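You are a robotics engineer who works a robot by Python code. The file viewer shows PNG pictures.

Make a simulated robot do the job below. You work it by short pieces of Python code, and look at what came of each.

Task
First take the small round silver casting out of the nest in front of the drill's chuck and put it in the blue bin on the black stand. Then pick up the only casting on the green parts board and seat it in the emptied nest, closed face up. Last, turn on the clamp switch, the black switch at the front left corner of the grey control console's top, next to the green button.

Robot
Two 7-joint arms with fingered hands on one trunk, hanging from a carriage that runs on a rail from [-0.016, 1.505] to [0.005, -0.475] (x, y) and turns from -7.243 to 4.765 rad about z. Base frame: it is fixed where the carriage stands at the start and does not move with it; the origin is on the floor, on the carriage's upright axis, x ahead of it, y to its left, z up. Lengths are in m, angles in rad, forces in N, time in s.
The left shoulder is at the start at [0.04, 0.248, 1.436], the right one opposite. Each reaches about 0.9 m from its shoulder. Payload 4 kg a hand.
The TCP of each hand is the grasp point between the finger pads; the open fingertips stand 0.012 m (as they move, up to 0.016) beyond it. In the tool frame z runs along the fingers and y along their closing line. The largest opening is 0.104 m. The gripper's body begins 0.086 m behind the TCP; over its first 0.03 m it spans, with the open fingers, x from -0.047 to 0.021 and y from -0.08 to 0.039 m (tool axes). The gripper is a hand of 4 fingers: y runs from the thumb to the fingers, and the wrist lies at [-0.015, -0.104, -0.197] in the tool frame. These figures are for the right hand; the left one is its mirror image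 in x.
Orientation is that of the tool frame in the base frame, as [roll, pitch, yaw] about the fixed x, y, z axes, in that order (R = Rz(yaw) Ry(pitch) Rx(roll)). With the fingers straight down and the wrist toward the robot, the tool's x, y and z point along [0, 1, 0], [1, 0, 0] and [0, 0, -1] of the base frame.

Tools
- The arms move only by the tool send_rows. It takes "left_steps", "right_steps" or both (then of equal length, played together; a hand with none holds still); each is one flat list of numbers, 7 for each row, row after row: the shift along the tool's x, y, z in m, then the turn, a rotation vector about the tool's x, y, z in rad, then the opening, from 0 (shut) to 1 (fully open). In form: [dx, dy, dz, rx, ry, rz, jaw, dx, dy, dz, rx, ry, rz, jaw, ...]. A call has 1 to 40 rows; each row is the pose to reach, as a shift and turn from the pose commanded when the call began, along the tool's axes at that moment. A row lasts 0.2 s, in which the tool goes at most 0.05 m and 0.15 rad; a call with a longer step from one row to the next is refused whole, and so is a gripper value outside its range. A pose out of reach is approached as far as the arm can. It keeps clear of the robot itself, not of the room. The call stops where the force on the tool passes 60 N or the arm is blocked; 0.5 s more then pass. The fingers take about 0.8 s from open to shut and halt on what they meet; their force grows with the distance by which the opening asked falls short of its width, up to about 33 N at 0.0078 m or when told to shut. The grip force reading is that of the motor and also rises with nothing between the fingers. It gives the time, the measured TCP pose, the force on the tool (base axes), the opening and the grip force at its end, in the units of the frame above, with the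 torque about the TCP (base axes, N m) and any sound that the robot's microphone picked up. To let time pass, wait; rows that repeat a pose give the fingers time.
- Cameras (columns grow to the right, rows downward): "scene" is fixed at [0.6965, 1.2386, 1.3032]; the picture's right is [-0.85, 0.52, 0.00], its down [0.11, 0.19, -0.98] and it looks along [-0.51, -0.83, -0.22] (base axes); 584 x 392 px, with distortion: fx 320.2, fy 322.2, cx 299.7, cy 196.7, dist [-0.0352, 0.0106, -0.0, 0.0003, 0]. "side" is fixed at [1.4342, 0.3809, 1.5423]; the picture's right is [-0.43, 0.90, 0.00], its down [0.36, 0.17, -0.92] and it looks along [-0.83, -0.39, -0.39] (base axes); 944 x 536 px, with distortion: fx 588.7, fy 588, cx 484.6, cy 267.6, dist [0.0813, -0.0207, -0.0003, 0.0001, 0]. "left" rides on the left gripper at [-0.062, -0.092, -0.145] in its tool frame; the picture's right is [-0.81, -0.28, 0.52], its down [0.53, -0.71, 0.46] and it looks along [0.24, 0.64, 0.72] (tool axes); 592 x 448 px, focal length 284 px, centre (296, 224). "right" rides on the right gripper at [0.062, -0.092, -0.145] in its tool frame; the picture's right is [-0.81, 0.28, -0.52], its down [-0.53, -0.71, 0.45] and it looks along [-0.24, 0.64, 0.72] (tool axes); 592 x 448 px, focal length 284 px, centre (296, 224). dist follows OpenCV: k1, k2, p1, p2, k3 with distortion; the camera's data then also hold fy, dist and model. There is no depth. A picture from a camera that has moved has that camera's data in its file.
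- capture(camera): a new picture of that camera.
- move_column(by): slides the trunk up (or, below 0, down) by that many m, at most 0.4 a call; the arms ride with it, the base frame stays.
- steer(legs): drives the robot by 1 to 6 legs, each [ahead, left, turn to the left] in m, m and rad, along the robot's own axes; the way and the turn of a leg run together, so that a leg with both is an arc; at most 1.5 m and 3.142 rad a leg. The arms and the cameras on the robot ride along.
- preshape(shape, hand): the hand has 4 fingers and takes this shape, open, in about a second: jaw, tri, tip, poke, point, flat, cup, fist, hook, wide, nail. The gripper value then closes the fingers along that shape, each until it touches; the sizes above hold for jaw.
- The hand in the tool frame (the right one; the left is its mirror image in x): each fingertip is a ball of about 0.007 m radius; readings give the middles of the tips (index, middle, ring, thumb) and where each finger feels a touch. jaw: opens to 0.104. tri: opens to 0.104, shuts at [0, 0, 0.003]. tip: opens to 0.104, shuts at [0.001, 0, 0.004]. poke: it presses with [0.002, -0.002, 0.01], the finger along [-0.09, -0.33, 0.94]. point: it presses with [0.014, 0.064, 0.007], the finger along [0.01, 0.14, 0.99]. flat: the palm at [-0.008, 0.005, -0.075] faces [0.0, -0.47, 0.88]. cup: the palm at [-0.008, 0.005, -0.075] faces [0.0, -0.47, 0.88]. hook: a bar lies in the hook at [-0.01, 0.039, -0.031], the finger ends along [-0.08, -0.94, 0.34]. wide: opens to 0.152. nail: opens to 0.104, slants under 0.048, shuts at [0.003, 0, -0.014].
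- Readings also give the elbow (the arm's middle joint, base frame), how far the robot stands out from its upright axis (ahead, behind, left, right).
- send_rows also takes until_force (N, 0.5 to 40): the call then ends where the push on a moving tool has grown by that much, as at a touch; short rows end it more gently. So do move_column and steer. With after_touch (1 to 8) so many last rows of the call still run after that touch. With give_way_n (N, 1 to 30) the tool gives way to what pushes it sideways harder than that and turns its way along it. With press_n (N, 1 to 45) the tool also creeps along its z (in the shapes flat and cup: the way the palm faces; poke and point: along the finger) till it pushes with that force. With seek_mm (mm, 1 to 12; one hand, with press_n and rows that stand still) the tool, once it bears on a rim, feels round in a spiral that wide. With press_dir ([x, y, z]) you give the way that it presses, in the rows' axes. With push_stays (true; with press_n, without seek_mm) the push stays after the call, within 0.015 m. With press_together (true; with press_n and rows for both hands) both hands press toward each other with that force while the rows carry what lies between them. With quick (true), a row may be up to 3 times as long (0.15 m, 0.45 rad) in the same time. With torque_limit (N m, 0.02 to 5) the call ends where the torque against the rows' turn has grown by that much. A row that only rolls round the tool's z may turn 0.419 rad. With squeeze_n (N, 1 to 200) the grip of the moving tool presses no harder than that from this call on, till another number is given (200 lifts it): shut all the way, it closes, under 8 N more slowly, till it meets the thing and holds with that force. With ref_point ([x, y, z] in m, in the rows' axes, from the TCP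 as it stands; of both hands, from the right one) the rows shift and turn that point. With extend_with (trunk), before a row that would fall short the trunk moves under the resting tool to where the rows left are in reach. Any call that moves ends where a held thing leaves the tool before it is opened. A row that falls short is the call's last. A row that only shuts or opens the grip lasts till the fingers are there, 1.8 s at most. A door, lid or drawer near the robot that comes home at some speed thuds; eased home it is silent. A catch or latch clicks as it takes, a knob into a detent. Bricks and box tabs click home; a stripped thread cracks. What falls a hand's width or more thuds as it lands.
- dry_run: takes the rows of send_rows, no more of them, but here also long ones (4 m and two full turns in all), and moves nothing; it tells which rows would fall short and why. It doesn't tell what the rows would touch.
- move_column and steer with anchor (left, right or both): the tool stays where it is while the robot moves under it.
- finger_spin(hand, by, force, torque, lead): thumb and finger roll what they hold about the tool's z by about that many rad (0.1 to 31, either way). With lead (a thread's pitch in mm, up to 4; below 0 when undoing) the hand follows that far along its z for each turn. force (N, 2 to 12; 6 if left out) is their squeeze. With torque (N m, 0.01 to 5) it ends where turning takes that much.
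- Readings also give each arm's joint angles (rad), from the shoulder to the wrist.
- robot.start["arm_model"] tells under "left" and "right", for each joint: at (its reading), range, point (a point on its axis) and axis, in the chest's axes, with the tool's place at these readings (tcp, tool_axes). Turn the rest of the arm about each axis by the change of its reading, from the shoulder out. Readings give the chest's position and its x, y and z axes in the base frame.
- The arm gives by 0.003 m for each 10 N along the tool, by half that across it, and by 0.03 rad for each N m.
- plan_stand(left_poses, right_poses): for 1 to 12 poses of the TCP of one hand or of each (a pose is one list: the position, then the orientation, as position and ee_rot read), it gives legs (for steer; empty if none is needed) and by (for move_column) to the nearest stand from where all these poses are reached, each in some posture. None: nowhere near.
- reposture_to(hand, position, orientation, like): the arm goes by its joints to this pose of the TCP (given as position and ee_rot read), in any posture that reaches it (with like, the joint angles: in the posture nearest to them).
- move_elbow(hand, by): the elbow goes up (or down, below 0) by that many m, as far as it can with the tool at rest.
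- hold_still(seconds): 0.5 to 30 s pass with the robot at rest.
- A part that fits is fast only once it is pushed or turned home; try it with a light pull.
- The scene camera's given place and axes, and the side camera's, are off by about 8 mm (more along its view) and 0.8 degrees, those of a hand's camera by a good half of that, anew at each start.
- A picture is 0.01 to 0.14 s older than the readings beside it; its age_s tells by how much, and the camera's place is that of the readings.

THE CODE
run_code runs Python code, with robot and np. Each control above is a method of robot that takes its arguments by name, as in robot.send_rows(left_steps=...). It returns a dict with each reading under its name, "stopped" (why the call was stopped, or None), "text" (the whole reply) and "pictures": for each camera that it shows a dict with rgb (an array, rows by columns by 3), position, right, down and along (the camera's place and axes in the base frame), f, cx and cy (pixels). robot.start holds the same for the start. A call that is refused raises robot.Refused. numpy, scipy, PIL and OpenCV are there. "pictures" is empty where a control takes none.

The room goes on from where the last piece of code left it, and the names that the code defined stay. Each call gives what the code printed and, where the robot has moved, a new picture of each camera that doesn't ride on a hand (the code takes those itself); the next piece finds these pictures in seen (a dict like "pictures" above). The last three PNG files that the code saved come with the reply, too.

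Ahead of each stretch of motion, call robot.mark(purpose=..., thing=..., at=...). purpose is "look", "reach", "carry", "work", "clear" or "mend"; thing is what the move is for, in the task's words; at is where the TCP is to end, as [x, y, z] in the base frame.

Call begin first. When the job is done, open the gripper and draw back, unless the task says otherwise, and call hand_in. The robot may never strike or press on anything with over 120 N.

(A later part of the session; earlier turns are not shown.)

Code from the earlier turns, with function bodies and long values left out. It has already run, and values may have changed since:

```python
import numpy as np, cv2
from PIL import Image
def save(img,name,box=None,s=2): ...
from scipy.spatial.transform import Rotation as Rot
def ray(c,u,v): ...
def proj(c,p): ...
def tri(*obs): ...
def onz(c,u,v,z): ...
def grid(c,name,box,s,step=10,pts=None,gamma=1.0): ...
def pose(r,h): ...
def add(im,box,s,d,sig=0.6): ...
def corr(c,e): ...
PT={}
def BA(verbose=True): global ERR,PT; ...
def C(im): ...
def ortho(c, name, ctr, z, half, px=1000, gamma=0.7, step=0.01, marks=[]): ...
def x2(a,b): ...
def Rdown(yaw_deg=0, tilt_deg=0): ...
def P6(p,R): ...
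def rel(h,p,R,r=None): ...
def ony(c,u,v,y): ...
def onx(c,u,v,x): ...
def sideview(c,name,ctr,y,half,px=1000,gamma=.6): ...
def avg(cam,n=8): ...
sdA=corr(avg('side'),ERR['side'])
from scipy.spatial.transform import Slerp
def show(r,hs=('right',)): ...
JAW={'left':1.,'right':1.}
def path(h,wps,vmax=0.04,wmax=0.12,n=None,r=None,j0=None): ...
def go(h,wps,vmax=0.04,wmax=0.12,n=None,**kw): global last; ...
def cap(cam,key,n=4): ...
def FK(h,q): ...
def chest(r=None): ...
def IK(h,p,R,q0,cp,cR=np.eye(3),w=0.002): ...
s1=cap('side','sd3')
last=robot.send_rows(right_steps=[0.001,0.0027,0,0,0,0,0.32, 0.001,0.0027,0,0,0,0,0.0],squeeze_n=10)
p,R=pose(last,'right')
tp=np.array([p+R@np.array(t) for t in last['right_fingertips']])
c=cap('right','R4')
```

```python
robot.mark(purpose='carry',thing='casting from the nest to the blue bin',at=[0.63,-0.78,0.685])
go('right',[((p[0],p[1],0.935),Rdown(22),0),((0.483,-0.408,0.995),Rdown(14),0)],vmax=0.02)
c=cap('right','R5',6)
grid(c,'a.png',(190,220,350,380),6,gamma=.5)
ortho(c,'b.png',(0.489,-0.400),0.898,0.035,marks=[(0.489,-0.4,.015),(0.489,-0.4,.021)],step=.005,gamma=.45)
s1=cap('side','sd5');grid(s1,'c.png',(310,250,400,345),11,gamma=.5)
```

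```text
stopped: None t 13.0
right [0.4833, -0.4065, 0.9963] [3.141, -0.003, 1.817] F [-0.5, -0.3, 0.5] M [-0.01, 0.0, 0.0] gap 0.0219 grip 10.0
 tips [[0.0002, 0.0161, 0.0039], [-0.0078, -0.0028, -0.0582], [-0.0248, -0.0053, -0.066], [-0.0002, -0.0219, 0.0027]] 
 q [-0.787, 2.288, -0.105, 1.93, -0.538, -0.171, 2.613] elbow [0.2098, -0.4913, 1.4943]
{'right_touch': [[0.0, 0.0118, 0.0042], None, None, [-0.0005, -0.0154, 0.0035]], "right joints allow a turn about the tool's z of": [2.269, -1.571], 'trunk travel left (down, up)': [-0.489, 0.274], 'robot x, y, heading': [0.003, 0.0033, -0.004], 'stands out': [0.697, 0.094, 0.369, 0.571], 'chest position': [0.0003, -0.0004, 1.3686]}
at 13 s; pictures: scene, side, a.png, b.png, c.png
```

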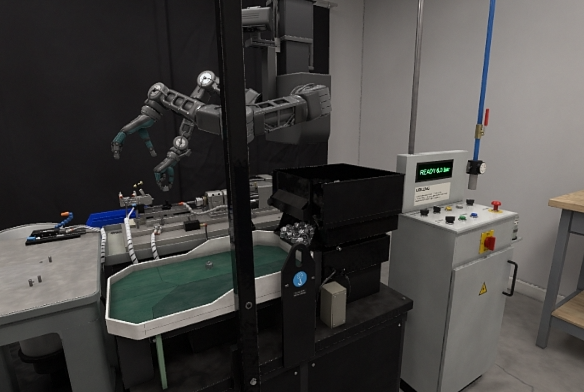

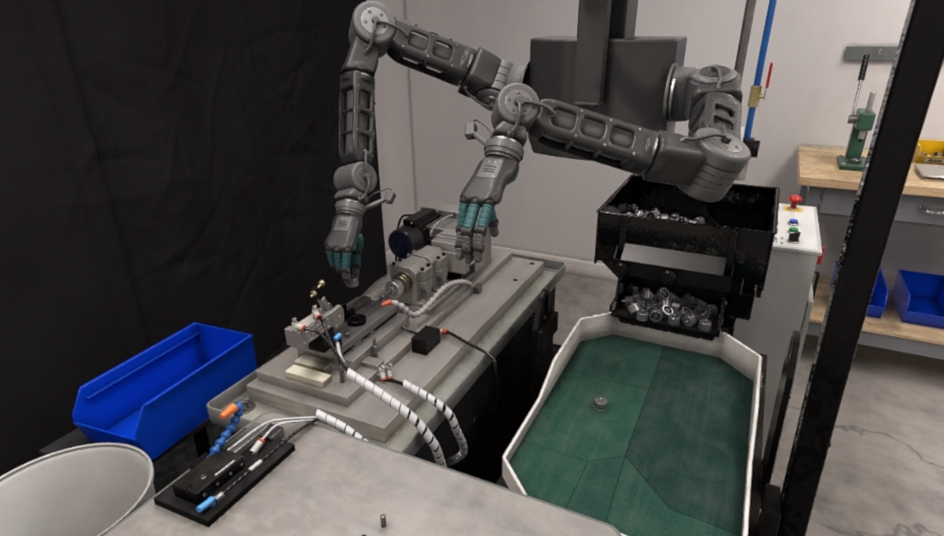

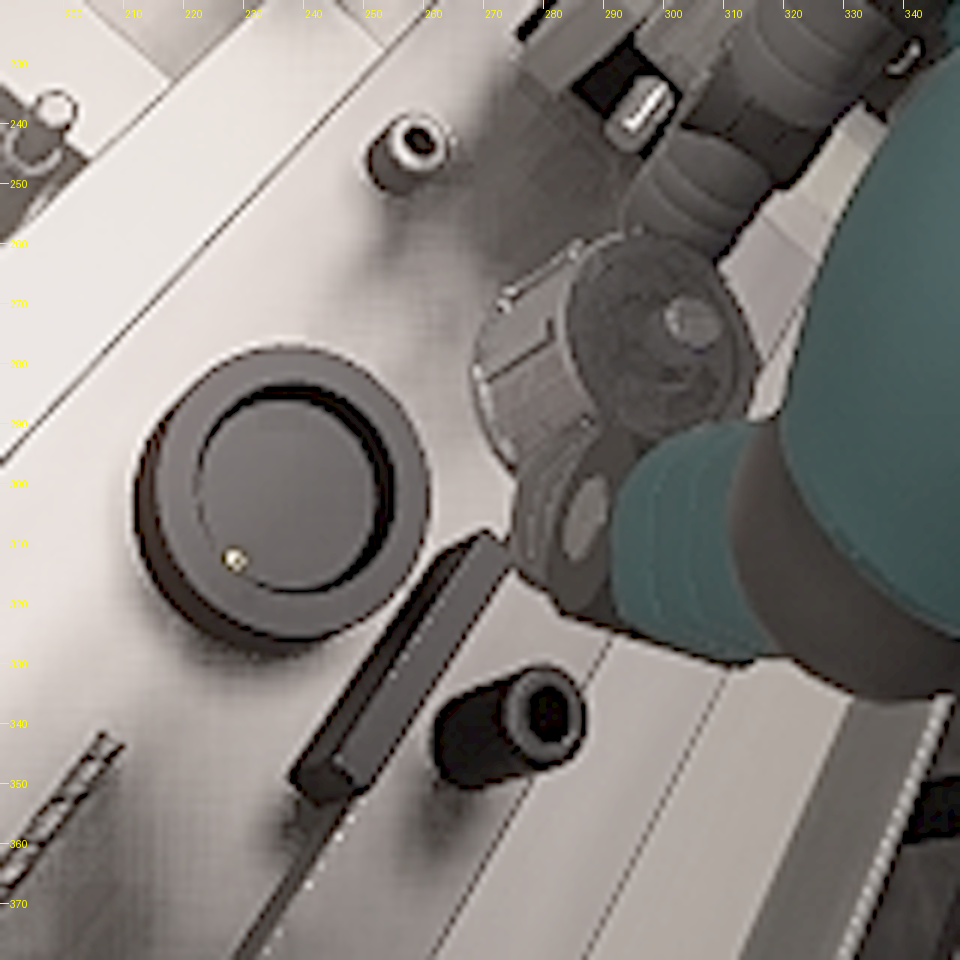

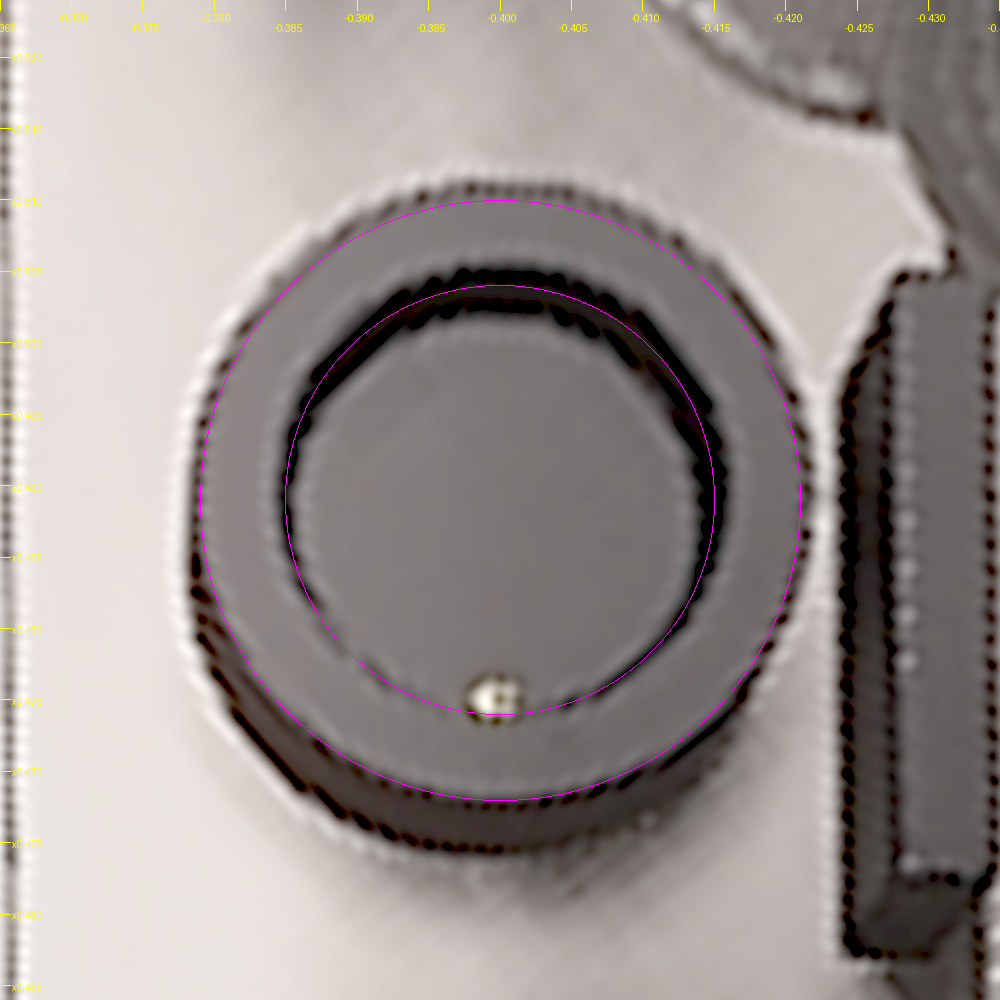

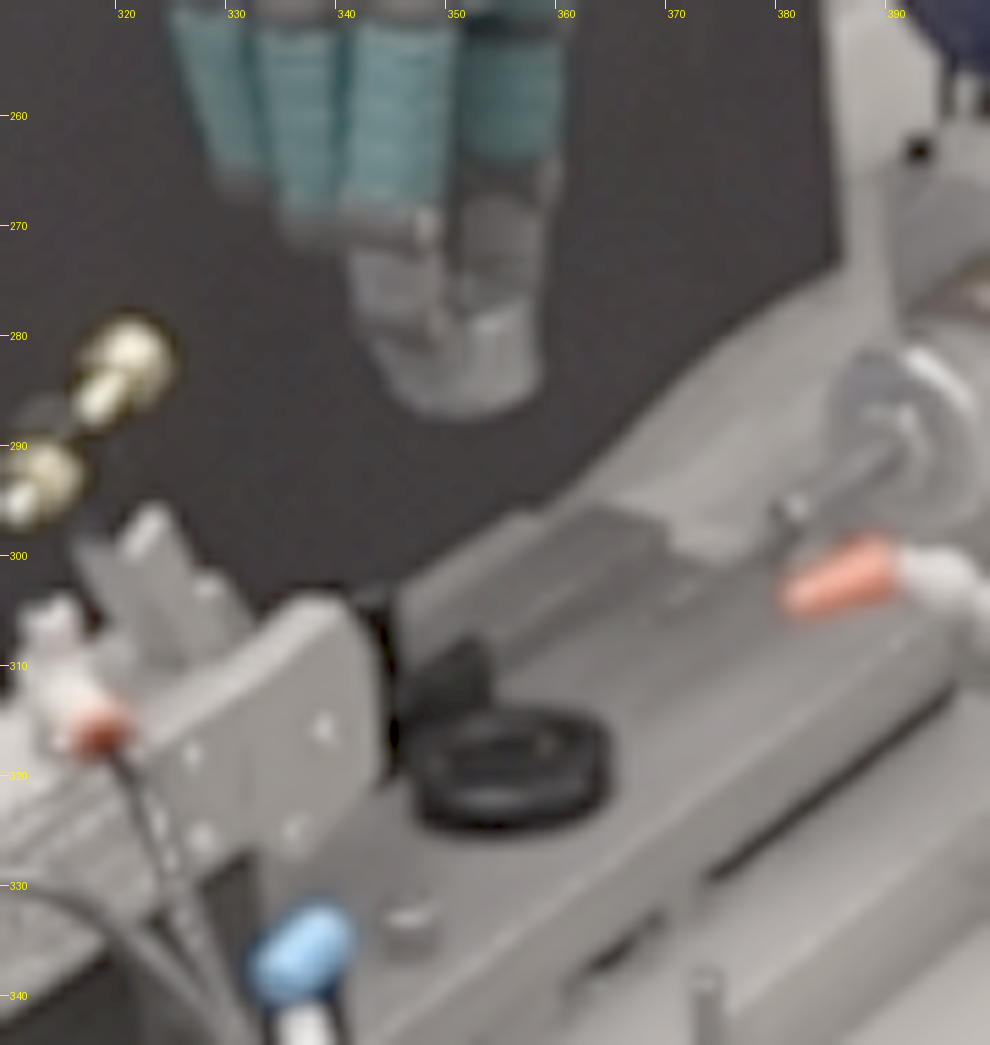

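```python
def tile(names,out):
    ims=[Image.open(n) for n in names];W=sum(i.width for i in ims);H=max(i.height for i in ims)
    o=Image.new('RGB',(W,H));x=0
    for i in ims:o.paste(i,(x,0));x+=i.width
    o.save(out)
for k in ['R1','R2','R3']:
    ortho(C(k),'t_%s.png'%k,(0.489,-0.400),0.898,0.024,px=600,step=.005,gamma=.45)
tile(['t_R1.png','t_R2.png','t_R3.png'],'a.png')
grid(C('R5'),'b.png',(205,270,270,335),15,gamma=.6)
grid(sdA,'c.png',(615,280,720,335),12,gamma=.7)
```

```text
at 13 s; pictures: a.png, b.png, c.png
```

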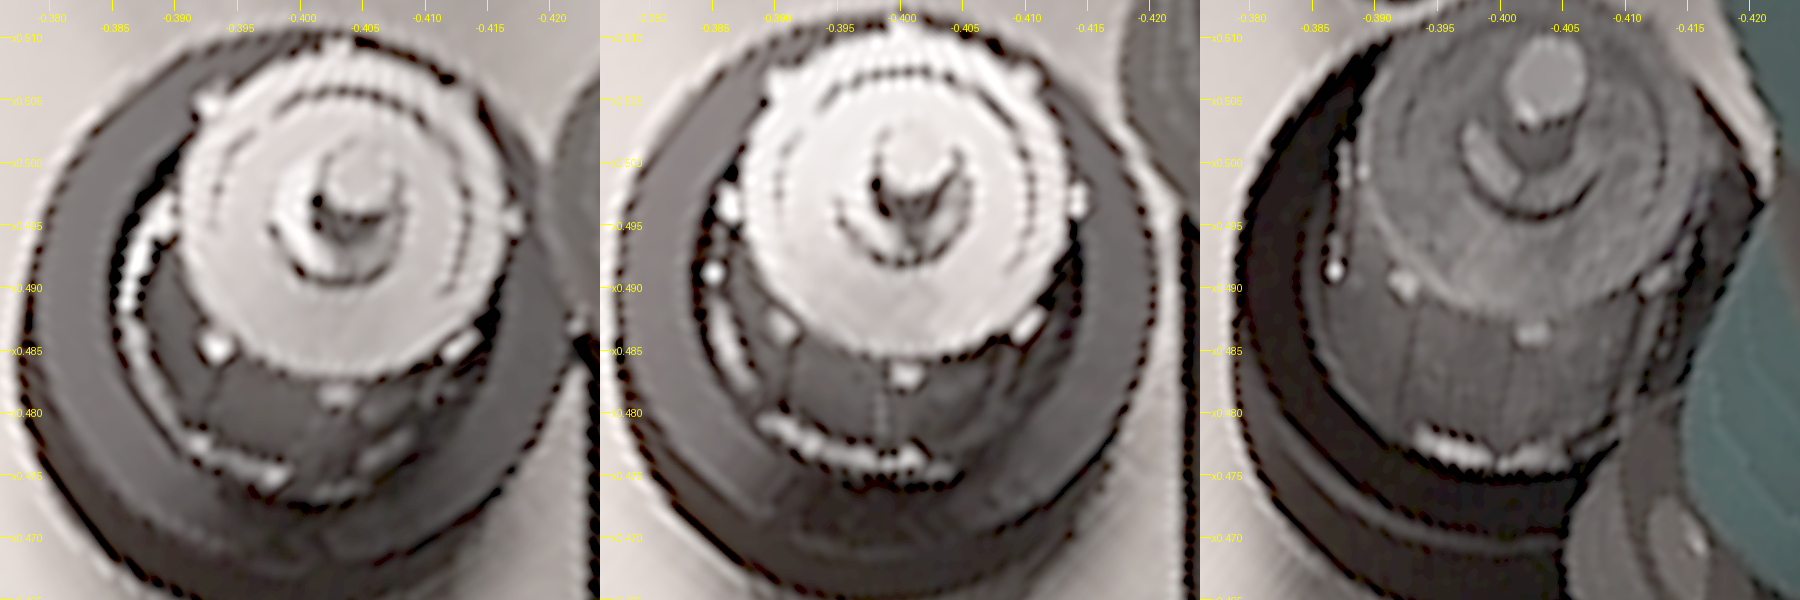

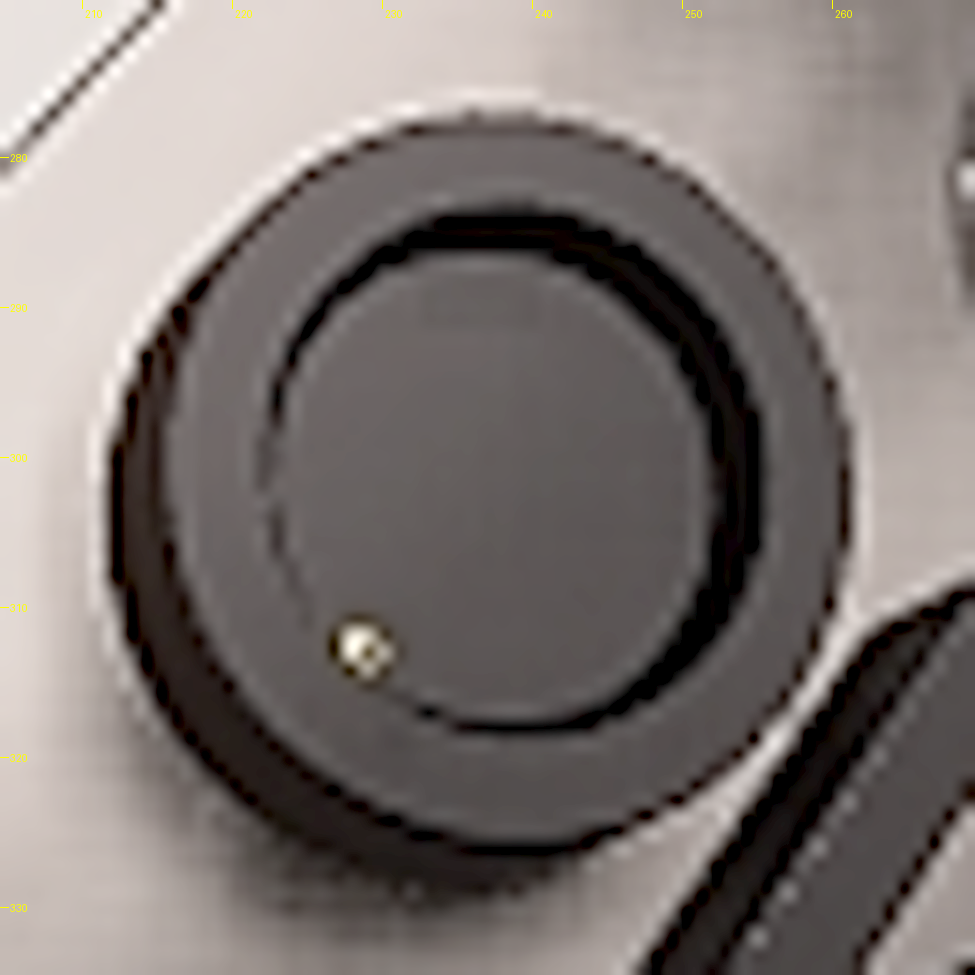

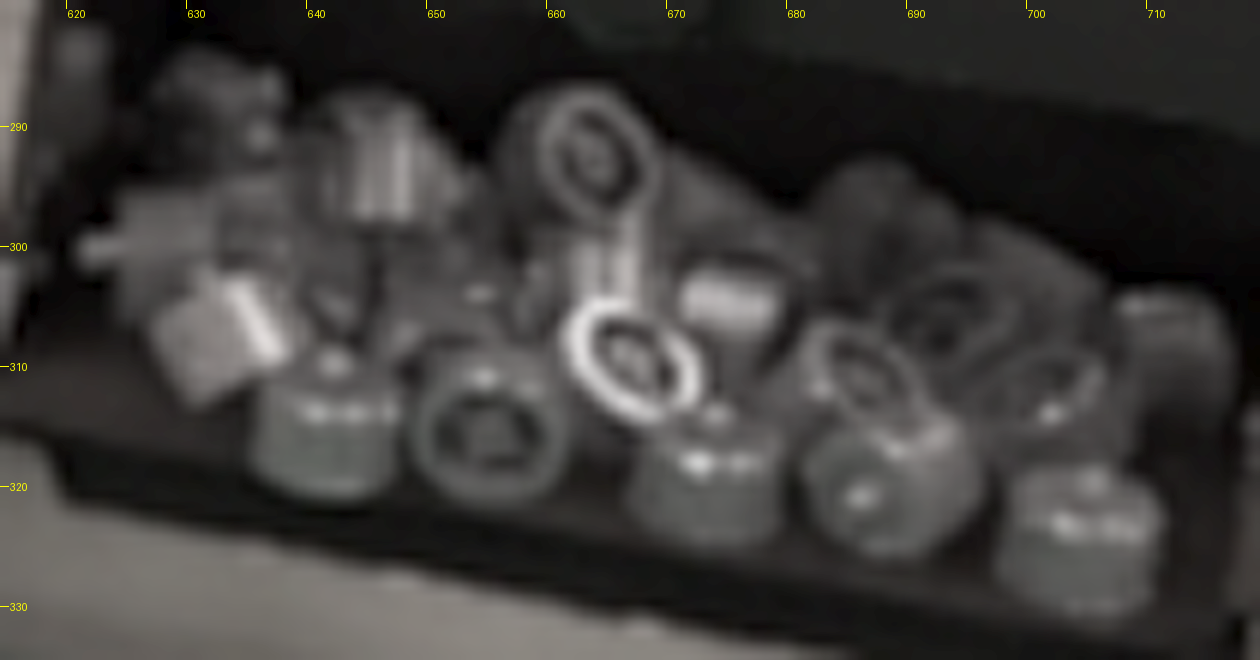

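```python
print('motor top',ony(C('sd'),420,210,-0.5),ony(C('sd'),420,210,-0.45))
last=robot.steer(legs=[[0.0046,-0.44,0.0]]);show(last,('right','left'))
c=cap('right','R6',3)
grid(c,'a.png',(0,0,592,448),2,step=50,gamma=.6)
cp,cR=chest();q0=np.array(last['right_joint angles'])
for like in ([0.5,1.0,-0.8,1.2,0.8,-0.6,0.4],[0.3,0.7,-0.3,1.2,0.7,-0.8,0.0],[0.8,1.1,-1.2,1.2,0.8,-0.6,0.6]):
    q,e=IK('right',(0.65,-0.78,0.89),Rdown(3),np.array(like),cp,cR,w=0.0005)
    tr=np.array([cR@FK('right',q0+(q-q0)*t)[0]+cp for t in np.linspace(0,1,21)])
    q2,e2=IK('right',(0.65,-0.78,0.68),Rdown(3),q,cp-[0,0,0.09],cR,w=0.0005)
    print(q.round(2),round(e,4),'elbow',(cR@FK('right',q)[2][3]+cp).round(2),'swing',tr.min(0).round(2),tr.max(0).round(2),'| low',q2.round(2),round(e2,4))
```

```text
motor top [ 0.0349 -0.5     1.0092] [ 0.114  -0.45    1.0393]
stopped: None t 15.5
right [0.4912, -0.8496, 0.9955] [3.141, 0.0, 1.825] F [-0.4, 0.7, -0.8] M [0.0, 0.0, -0.01] gap 0.0219 grip 10.0
 tips [[0.0002, 0.0161, 0.0039], [-0.0078, -0.0028, -0.0582], [-0.0248, -0.0053, -0.066], [-0.0002, -0.0219, 0.0027]] 
 q [-0.785, 2.286, -0.105, 1.93, -0.539, -0.169, 2.615] elbow [0.2193, -0.9351, 1.4956]
left [0.625, -0.4604, 1.1912] [3.141, -0.001, 1.58] F [-1.0, 0.3, -1.1] M [0.01, -0.04, 0.01] gap 0.1037 grip 0.0
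 tips [[-0.0059, 0.0579, 0.0025], [0.0114, 0.0583, 0.0039], [0.0282, 0.0601, -0.0002], [-0.0002, -0.0585, 0.0024]] 
 q [1.299, 0.225, -1.169, 1.485, 0.679, -1.58, 1.066] elbow [0.3568, -0.1489, 1.2938]
{'right_touch': [[0.0002, 0.0121, 0.0047], None, None, [0.0001, -0.0149, 0.0029]], 'trunk travel left (down, up)': [-0.49, 0.273], 'robot x, y, heading': [0.0041, -0.4433, 0.006], 'stands out': [0.697, 0.094, 0.367, 0.572], 'chest position': [0.0056, -0.4453, 1.3679]}
[ 0.64  0.74 -0.87  1.26  0.71 -0.76  0.43] 0.0 elbow [ 0.22 -0.89  1.18] swing [ 0.49 -1.1   0.88] [ 0.65 -0.78  1.05] | low [ 0.65  0.5  -0.93  0.78  0.78 -0.46  0.24] 0.0
[ 0.44  0.52 -0.39  1.26  0.52 -0.91  0.15] 0.0 elbow [ 0.2  -0.84  1.12] swing [ 0.49 -1.1   0.88] [ 0.65 -0.78  1.07] | low [ 0.53  0.36 -0.44  0.78  0.57 -0.56 -0.03] 0.0
[ 0.85  0.82 -1.23  1.26  0.8  -0.65  0.6 ] 0.0 elbow [ 0.24 -0.91  1.22] swing [ 0.49 -1.1   0.87] [ 0.65 -0.78  1.04] | low [ 0.78  0.56 -1.28  0.78  0.9  -0.37  0.43] 0.0
at 16 s; pictures: scene, side, a.png
```

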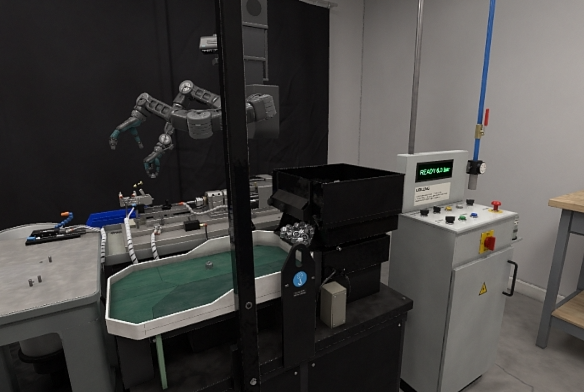

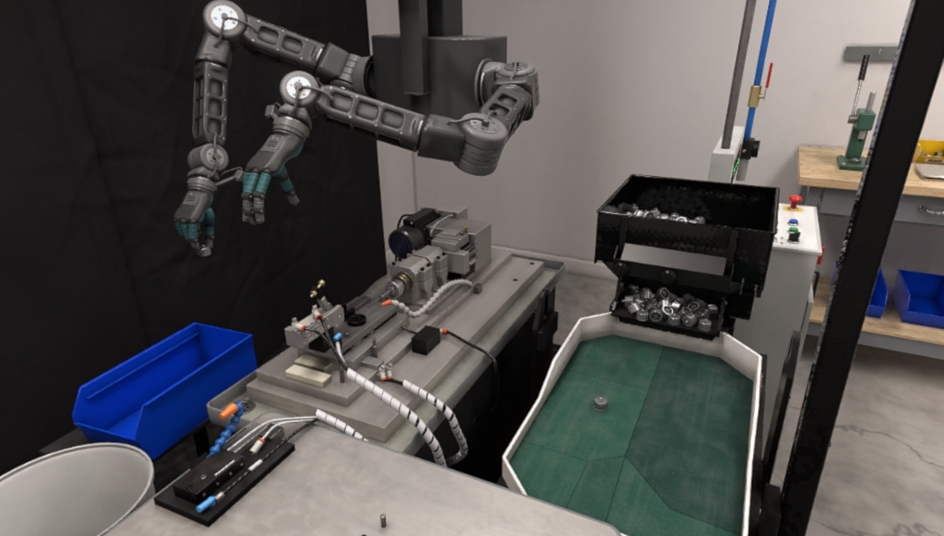

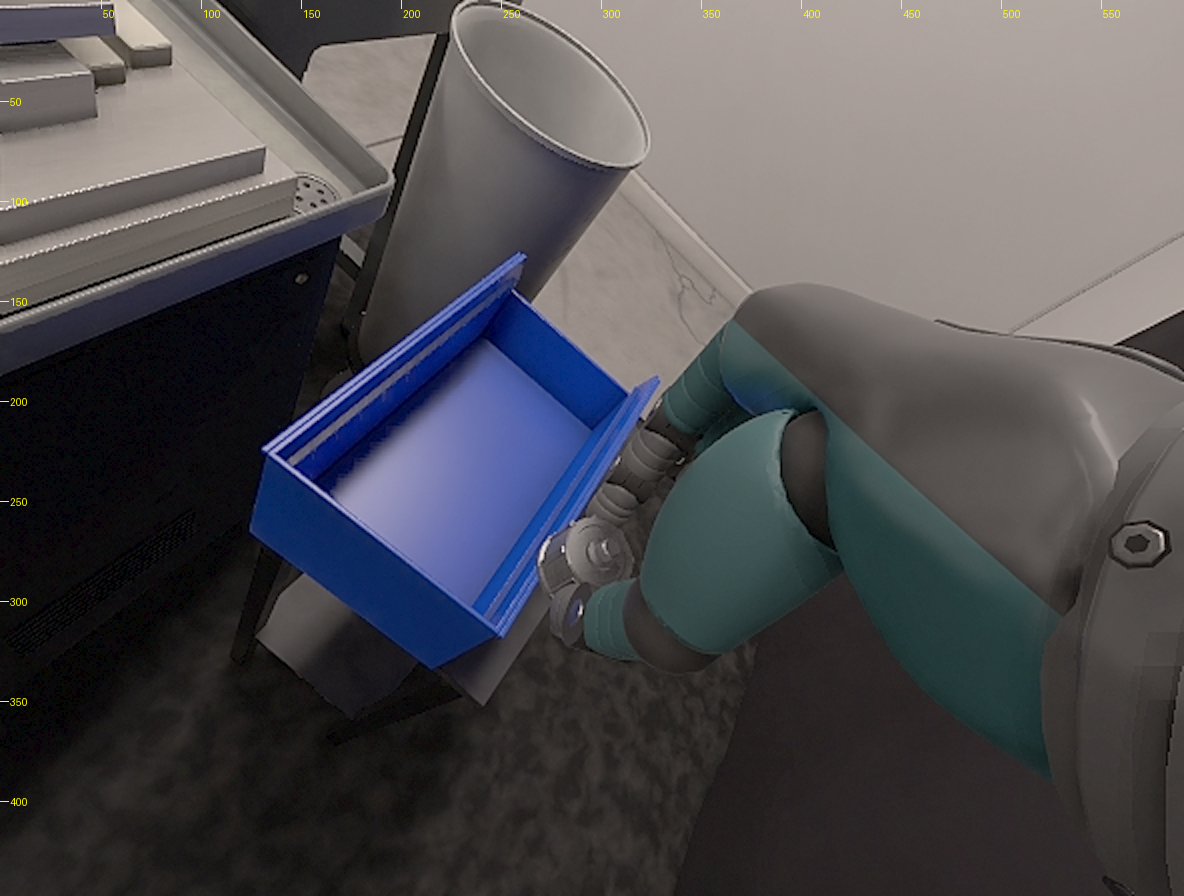

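```python
c=C('R6');cs=C('sd')
f=lambda X,Y:(c,X/2-.5,Y/2-.5);g=lambda X,Y:(cs,X/4-.5,290+Y/4-.5)
print('rim',tri(f(263,449),g(1012,180)),tri(f(503,637),g(780,128)),tri(f(523,254),g(578,460)),tri(f(658,377),g(322,387)))
print('floor',tri(f(590,431),g(428,562)))
for z in (0.65,0.66,0.67): print(z,onz(*f(250,530),z),onz(*f(433,668),z),onz(*f(486,338),z),onz(*f(590,431),z))
```

```text
rim (array([ 0.5221, -0.6999,  0.8011]), [0.001, 0.001]) (array([ 0.5349, -0.8807,  0.8037]), [0.0003, 0.0003]) (array([ 0.8227, -0.6812,  0.8027]), [0.0007, 0.0007]) (array([ 0.8343, -0.8548,  0.8048]), [0.0009, 0.0009])
floor (array([ 0.8231, -0.8438,  0.6887]), [0.006, 0.006])
0.65 [ 0.5297 -0.6995  0.65  ] [ 0.5435 -0.8808  0.65  ] [ 0.8582 -0.6864  0.65  ] [ 0.8674 -0.8512  0.65  ]
0.66 [ 0.5267 -0.7017  0.66  ] [ 0.5403 -0.8794  0.66  ] [ 0.8485 -0.6889  0.66  ] [ 0.8576 -0.8504  0.66  ]
0.67 [ 0.5238 -0.704   0.67  ] [ 0.537  -0.8779  0.67  ] [ 0.8389 -0.6914  0.67  ] [ 0.8478 -0.8495  0.67  ]
at 16 s; pictures: none, as the robot has not moved
```

```python
t=P6((0.655,-0.781,0.895),Rdown(3))
try:
    last=robot.reposture_to(hand='right',position=t[:3],orientation=t[3:],like=[0.64,0.74,-0.87,1.26,0.71,-0.76,0.43]);show(last)
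    c=cap('right','R7',2);grid(c,'a.png',(0,0,592,448),2,step=50,gamma=.6)
except robot.Refused as e: print('refused',e)
```

```text
refused it found no way there; nothing moved
at 16 s; pictures: scene, side
```

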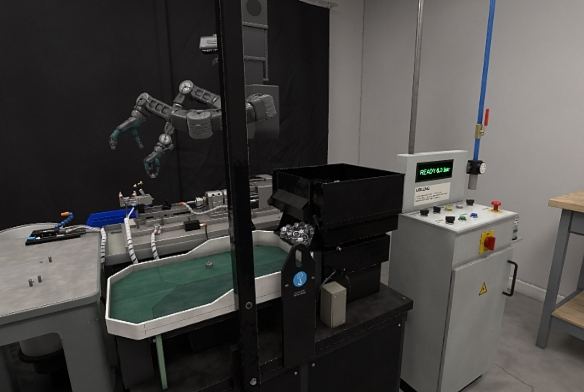

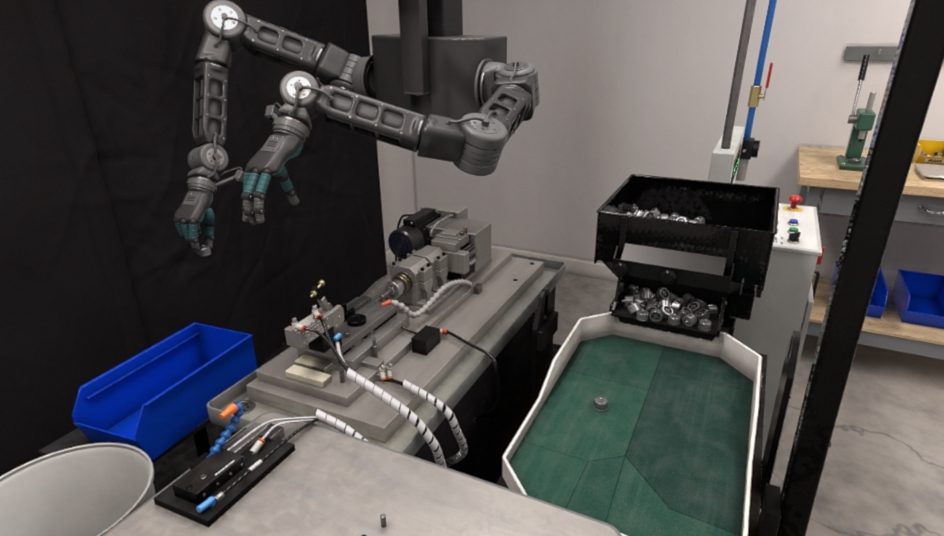

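```python
p0,_=pose(last,'right')
def swing(h,q0,q,cp,cR):
    tr=np.array([cR@FK(h,q0+(q-q0)*t)[0]+cp for t in np.linspace(0,1,25)])
    a,b=tr[0],tr[-1];u=np.clip((tr-a)@(b-a)/max((b-a)@(b-a),1e-9),0,1)
    return np.linalg.norm(tr-(a+u[:,None]*(b-a)),axis=1).max(),min(a[2],b[2])-tr[:,2].min()
res=[]
for tg in [(0.655,-0.781,0.895),(0.62,-0.83,0.92),(0.58,-0.85,0.94),(0.56,-0.88,0.96),(0.52,-0.88,0.97)]:
  for yaw in (3,):
    for like in ([0.64,0.74,-0.87,1.26,0.71,-0.76,0.43],[0.1,0.9,-0.2,1.5,0.7,-0.8,0.2],[0.3,1.2,-0.7,1.5,0.8,-0.6,0.5],[1.2,1.2,-1.8,1.5,0.7,-0.4,0.9],[0.1,0.5,0.1,1.5,-2.6,1.0,2.9]):
        q,e=IK('right',tg,Rdown(yaw),np.array(like),cp,cR,w=0.0005)
        print(tg,yaw,q.round(2),round(e,3),np.round(swing('right',q0,q,cp,cR),3))
```

```text
(0.655, -0.781, 0.895) 3 [ 0.66  0.73 -0.87  1.25  0.72 -0.77  0.42] 0.0 [0.253 0.011]
(0.655, -0.781, 0.895) 3 [ 0.47  0.53 -0.43  1.25  0.55 -0.9   0.17] 0.0 [0.265 0.007]
(0.655, -0.781, 0.895) 3 [ 0.64  0.72 -0.83  1.25  0.71 -0.78  0.4 ] 0.0 [0.254 0.011]
(0.655, -0.781, 0.895) 3 [ 1.2   0.83 -1.79  1.25  0.92 -0.49  0.84] 0.0 [0.246 0.044]
(0.655, -0.781, 0.895) 3 [ 0.4   0.23  0.01  1.25 -2.84  1.02  2.99] 0.0 [0.153 0.001]
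(0.62, -0.83, 0.92) 3 [ 0.58  0.92 -0.83  1.41  0.82 -0.76  0.41] 0.0 [0.236 0.004]
(0.62, -0.83, 0.92) 3 [ 0.36  0.69 -0.36  1.41  0.66 -0.94  0.15] 0.0 [0.244 0.002]
(0.62, -0.83, 0.92) 3 [ 0.55  0.9  -0.78  1.41  0.8  -0.78  0.38] 0.0 [0.236 0.003]
(0.62, -0.83, 0.92) 3 [ 1.25  1.02 -1.81  1.41  0.95 -0.48  0.79] 0.0 [0.237 0.029]
(0.62, -0.83, 0.92) 3 [ 0.3   0.37  0.03  1.41 -2.7   1.09  2.99] 0.0 [0.116 0.   ]
(0.58, -0.85, 0.94) 3 [ 0.51  1.09 -0.82  1.59  0.85 -0.74  0.48] 0.0 [0.208 0.001]
(0.58, -0.85, 0.94) 3 [ 0.22  0.82 -0.29  1.59  0.72 -0.95  0.2 ] 0.0 [0.209 0.   ]
(0.58, -0.85, 0.94) 3 [ 0.45  1.06 -0.73  1.59  0.84 -0.77  0.44] 0.0 [0.206 0.   ]
(0.58, -0.85, 0.94) 3 [ 1.26  1.18 -1.81  1.59  0.9  -0.51  0.81] 0.0 [0.225 0.017]
(0.58, -0.85, 0.94) 3 [ 0.18  0.42  0.11  1.59 -2.65  1.17  2.99] 0.0 [0.075 0.   ]
(0.56, -0.88, 0.96) 3 [ 0.49  1.21 -0.82  1.65  0.94 -0.7   0.46] 0.0 [0.189 0.   ]
(0.56, -0.88, 0.96) 3 [ 0.14  0.92 -0.22  1.65  0.81 -0.94  0.18] 0.0 [0.182 0.   ]
(0.56, -0.88, 0.96) 3 [ 0.4   1.18 -0.69  1.65  0.93 -0.74  0.42] 0.0 [0.184 0.   ]
(0.56, -0.88, 0.96) 3 [ 1.29  1.28 -1.8   1.65  0.99 -0.5   0.7 ] 0.0 [0.226 0.012]
(0.56, -0.88, 0.96) 3 [ 0.12  0.5   0.15  1.65 -2.56  1.19  2.99] 0.0 [0.062 0.   ]
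(0.52, -0.88, 0.97) 3 [ 0.45  1.37 -0.88  1.8   0.91 -0.64  0.6 ] 0.0 [0.154 0.   ]
(0.52, -0.88, 0.97) 3 [-0.05  1.01 -0.11  1.8   0.83 -0.92  0.26] 0.0 [0.136 0.   ]
(0.52, -0.88, 0.97) 3 [ 0.29  1.33 -0.68  1.8   0.91 -0.67  0.55] 0.0 [0.143 0.   ]
(0.52, -0.88, 0.97) 3 [ 1.27  1.41 -1.79  1.8   0.9  -0.53  0.76] 0.0 [0.202 0.005]
(0.52, -0.88, 0.97) 3 [-0.01  0.49  0.24  1.8  -2.54  1.24  2.99] 0.0 [0.036 0.   ]
at 16 s; pictures: none, as the robot has not moved
```

```python
tg=(0.545,-0.865,0.96)
q,e=IK('right',tg,Rdown(3),np.array([0.2,1.1,-0.45,1.72,0.87,-0.82,0.35]),cp,cR,w=0.0005);print(q.round(2),swing('right',q0,q,cp,cR))
t=P6(tg,Rdown(3))
try:
    last=robot.reposture_to(hand='right',position=t[:3],orientation=t[3:],like=[float(x) for x in q]);show(last)
    c=cap('right','R7',2);grid(c,'a.png',(0,0,592,448),2,step=50,gamma=.6)
except robot.Refused as e: print('refused',e)
```

```text
[ 0.19  1.1  -0.44  1.73  0.84 -0.83  0.4 ] (np.float64(0.16824748499604097), np.float64(0.0))
refused it found no way there; nothing moved
at 16 s; pictures: scene, side
```

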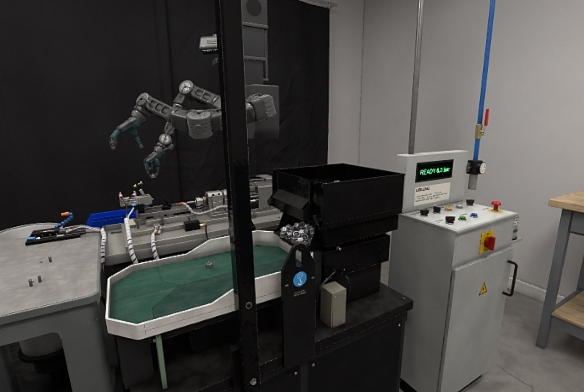

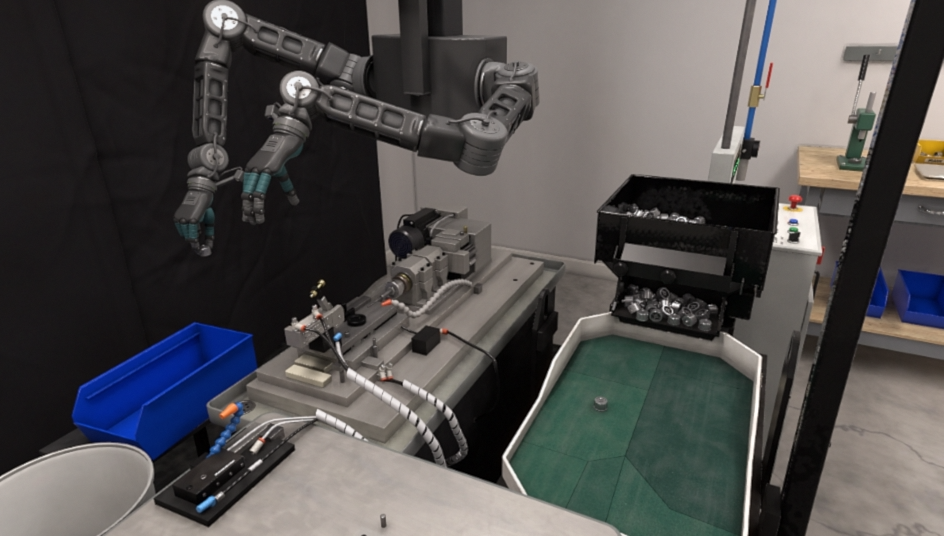

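```python
tl=[np.degrees(np.arccos(-(cR@FK('right',q0+(q-q0)*t)[1])[2,2])) for t in np.linspace(0,1,11)];print(np.round(tl))
def dry(h,wps,**k):
    rows=[]
    for w in wps: rows+=rel(h,w[0],w[1])+[w[2]]
    return robot.dry_run(**{h+'_steps':[float(x) for x in rows]})['text'].split('\n')[0]
for wps in ([((0.655,-0.781,0.895),Rdown(3),0)],
            [((0.655,-0.781,0.95),Rdown(3),0),((0.655,-0.781,0.85),Rdown(3),0),((0.655,-0.781,0.78),Rdown(3),0)],
            [((0.5,-1.0,0.99),Rdown(-10),0),((0.55,-1.0,0.9),Rdown(-10),0),((0.655,-0.781,0.895),Rdown(3),0),((0.655,-0.781,0.78),Rdown(3),0)],
            [((0.55,-0.85,0.95),Rdown(0,20),0),((0.655,-0.781,0.895),Rdown(3,20),0),((0.655,-0.781,0.78),Rdown(3),0)],
            [((0.55,-0.85,0.95),Rdown(-30,0),0),((0.655,-0.781,0.895),Rdown(-10,0),0),((0.655,-0.781,0.78),Rdown(3),0)]):
    print(dry('right',wps));print('   dense:',robot.dry_run(right_steps=path('right',wps))['text'].split('\n')[0])
```

```text
code27:2: RuntimeWarning: invalid value encountered in arccos
  tl=[np.degrees(np.arccos(-(cR@FK('right',q0+(q-q0)*t)[1])[2,2])) for t in np.linspace(0,1,11)];print(np.round(tl))
[ 0.  8. 15. 19. 21. 21. 19. 16. 11.  5. nan]
right hand would fall short: row 1 (row 1: joint 1 at its end (1 is at the shoulder); short by 0.097 m and 0.105 rad; another posture of the arm reaches the last pose; with extend_with the robot looks for a place from which the rows are in reach)
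   dense: right hand would fall short: row 5, 6, 7, 8 (row 5: joint 1 at its end (1 is at the shoulder); short by 0.03 m and 0.035 rad; another posture of the arm reaches the last pose; with extend_with the robot looks for a place from which the rows are in reach)
right hand would fall short: row 1, 2, 3 (row 1: joint 1, 2 at its end (1 is at the shoulder); short by 0.05 m and 0.052 rad; another posture of the arm reaches the last pose; with extend_with the robot looks for a place from which the rows are in reach)
   dense: right hand would fall short: row 5, 6, 7, 8, 9, 10, 11, 12 (row 5: joint 1, 2 at its end (1 is at the shoulder); short by 0.024 m and 0.035 rad; another posture of the arm reaches the last pose; with extend_with the robot looks for a place from which the rows are in reach)
right hand would fall short: row 2, 3, 4 (row 2: joint 1 at its end (1 is at the shoulder); short by 0.034 m and 0.0 rad; another posture of the arm reaches the last pose; with extend_with the robot looks for a place from which the rows are in reach)
   dense: right hand would fall short: row 8, 9, 10, 11, 12, 13, 14, 15, 16, 17, 18, 19, 20 (row 8: joint 1 at its end (1 is at the shoulder); short by 0.023 m and 0.0 rad; another posture of the arm reaches the last pose; with extend_with the robot looks for a place from which the rows are in reach)
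right hand would fall short: row 2, 3 (row 2: joint 1 at its end (1 is at the shoulder); short by 0.14 m and 0.052 rad; another posture of the arm reaches the last pose; with extend_with the robot looks for a place from which the rows are in reach)
   dense: right hand would fall short: row 5, 6, 7, 8, 9, 10, 11, 12, 13 (row 5: joint 1 at its end (1 is at the shoulder); short by 0.004 m and 0.017 rad; another posture of the arm reaches the last pose; with extend_with the robot looks for a place from which the rows are in reach)
right hand would fall short: row 2, 3 (row 2: joint 1, 2 at its end (1 is at the shoulder); short by 0.115 m and 0.279 rad; another posture of the arm reaches the last pose; with extend_with the robot looks for a place from which the rows are in reach)
   dense: right hand would fall short: row 10, 11, 12, 13, 14, 15, 16 (row 10: joint 1, 2 at its end (1 is at the shoulder); short by 0.048 m and 0.087 rad; another posture of the arm reaches the last pose; with extend_with the robot looks for a place from which the rows are in reach)
at 16 s; pictures: scene, side
```

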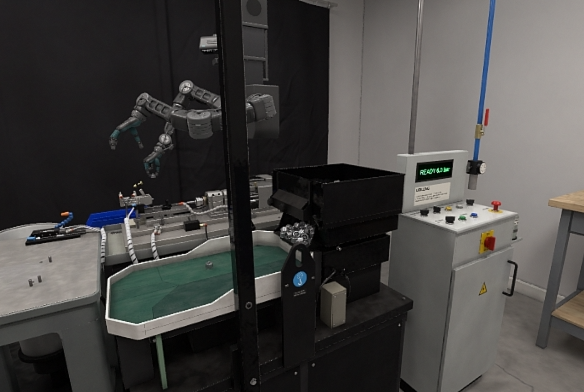

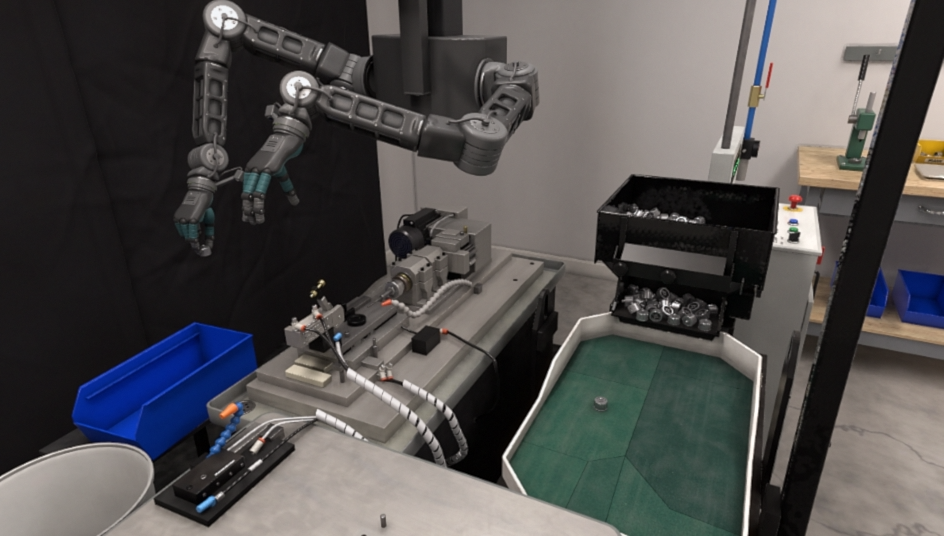

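```python
def tilt(h,q0,q):
    R0_=FK(h,q0)[1];R1_=FK(h,q)[1];sl=Slerp([0,1],Rot.from_matrix([R0_,R1_]))
    a=[np.degrees(np.arccos(np.clip(FK(h,q0+(q-q0)*t)[1][:,2]@sl(t).as_matrix()[:,2],-1,1))) for t in np.linspace(0,1,11)]
    return max(a)
res=[]
for tg in [(0.545,-0.865,0.96),(0.52,-0.86,0.97),(0.49,-0.85,0.99),(0.52,-0.82,0.99),(0.55,-0.80,0.99),(0.49,-0.9,0.97),(0.46,-0.9,0.99)]:
  for yaw in (-15,3,14,30):
    for like in ([-0.1,0.7,0.1,1.8,0.7,-1.0,0.0],[-0.1,1.0,-0.2,1.8,0.8,-0.8,0.2],[0.1,1.3,-0.6,1.8,0.8,-0.6,0.5],[0.7,1.4,-1.2,1.8,0.8,-0.5,0.7]):
        q,e=IK('right',tg,Rdown(yaw),np.array(like),cp,cR,w=0.0005)
        res.append((tg,yaw,q,swing('right',q0,q,cp,cR)[0],tilt('right',q0,q)))
for key in (3,4):
    for a in sorted(res,key=lambda a:a[key])[:10]: print(a[0],a[1],a[2].round(2),round(a[3],3),round(a[4]))
    print()
```

```text
(0.46, -0.9, 0.99) 3 [ 0.11  1.64 -0.67  1.98  0.88 -0.47  0.78] 0.078 11
(0.46, -0.9, 0.99) 14 [ 0.09  1.64 -0.65  1.92  1.24 -0.39  0.28] 0.081 11
(0.46, -0.9, 0.99) -15 [ 0.09  1.59 -0.64  2.04  0.62 -0.73  1.24] 0.084 14
(0.46, -0.9, 0.99) 3 [-0.42  1.01  0.25  1.98  0.89 -0.93  0.21] 0.094 20
(0.46, -0.9, 0.99) 14 [-0.42  1.05  0.25  1.92  1.1  -0.89 -0.07] 0.097 19
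(0.49, -0.9, 0.97) 3 [ 0.09  1.45 -0.56  1.86  0.93 -0.57  0.59] 0.102 14
(0.46, -0.9, 0.99) -15 [-0.36  0.9   0.2   2.04  0.58 -1.1   0.58] 0.103 24
(0.49, -0.9, 0.97) -15 [ 0.03  1.38 -0.48  1.92  0.64 -0.81  1.05] 0.103 17
(0.49, -0.9, 0.97) 3 [-0.25  1.09  0.02  1.86  0.89 -0.84  0.27] 0.103 20
(0.49, -0.9, 0.97) 14 [-0.23  1.14 -0.01  1.8   1.12 -0.79 -0.04] 0.107 19

(0.46, -0.9, 0.99) 14 [ 0.09  1.64 -0.65  1.92  1.24 -0.39  0.28] 0.081 11
(0.46, -0.9, 0.99) 3 [ 0.11  1.64 -0.67  1.98  0.88 -0.47  0.78] 0.078 11
(0.46, -0.9, 0.99) 3 [ 0.68  1.61 -1.22  1.98  0.9  -0.5   0.73] 0.125 14
(0.46, -0.9, 0.99) 14 [ 0.68  1.61 -1.21  1.92  1.24 -0.42  0.25] 0.132 14
(0.46, -0.9, 0.99) -15 [ 0.09  1.59 -0.64  2.04  0.62 -0.73  1.24] 0.084 14
(0.49, -0.9, 0.97) 3 [ 0.09  1.45 -0.56  1.86  0.93 -0.57  0.59] 0.102 14
(0.49, -0.9, 0.97) 14 [ 0.11  1.45 -0.57  1.8   1.23 -0.51  0.15] 0.11 14
(0.49, -0.9, 0.97) 3 [ 0.69  1.5  -1.21  1.86  0.92 -0.52  0.67] 0.147 15
(0.49, -0.9, 0.97) 14 [ 0.7   1.5  -1.21  1.8   1.25 -0.45  0.2 ] 0.155 15
(0.49, -0.85, 0.99) 14 [ 0.15  1.42 -0.56  1.93  1.05 -0.62  0.37] 0.123 15
at 16 s; pictures: none, as the robot has not moved
```

```python
for tg,yaw,like in [((0.52,-0.86,0.97),3,[0.1,1.2,-0.45,1.8,0.8,-0.7,0.5]),((0.49,-0.87,0.98),8,[0.1,1.38,-0.56,1.9,0.95,-0.6,0.5]),((0.49,-0.9,0.97),3,[0.09,1.45,-0.56,1.86,0.93,-0.57,0.59]),((0.47,-0.9,0.975),3,[0.0,1.45,-0.5,1.9,0.9,-0.57,0.65])]:
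    q,e=IK('right',tg,Rdown(yaw),np.array(like),cp,cR,w=0.0005);t=P6(tg,Rdown(yaw))
    print(tg,q.round(2),swing('right',q0,q,cp,cR),tilt('right',q0,q))
    try:
        last=robot.reposture_to(hand='right',position=t[:3],orientation=t[3:],like=[float(x) for x in q]);show(last)
        c=cap('right','R7',2);grid(c,'a.png',(0,0,592,448),2,step=50,gamma=.6);break
    except robot.Refused as e: print('refused',e)
```

```text
(0.52, -0.86, 0.97) [ 0.12  1.22 -0.45  1.84  0.84 -0.79  0.52] (np.float64(0.14259172003390705), np.float64(0.0)) 18.963498398097922
stopped: None t 19.9
right [0.5203, -0.8598, 0.9693] [-3.139, -0.001, 1.626] F [0.9, 0.9, -0.2] M [-0.01, 0.01, 0.01] gap 0.0221 grip 10.1
 tips [[0.0002, 0.0161, 0.0039], [-0.0078, -0.0028, -0.0582], [-0.0248, -0.0053, -0.066], [-0.0002, -0.0219, 0.0027]] 
 q [0.117, 1.21, -0.438, 1.829, 0.84, -0.789, 0.499] elbow [0.092, -0.9914, 1.2476]
{'right_touch': [[-0.0004, 0.0118, 0.004], None, None, [0.0006, -0.0144, 0.0029]], 'trunk travel left (down, up)': [-0.49, 0.273], 'robot x, y, heading': [0.0041, -0.4433, 0.006], 'stands out': [0.697, 0.094, 0.369, 0.624], 'chest position': [0.0052, -0.4429, 1.3696]}
at 20 s; pictures: scene, side, a.png
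```

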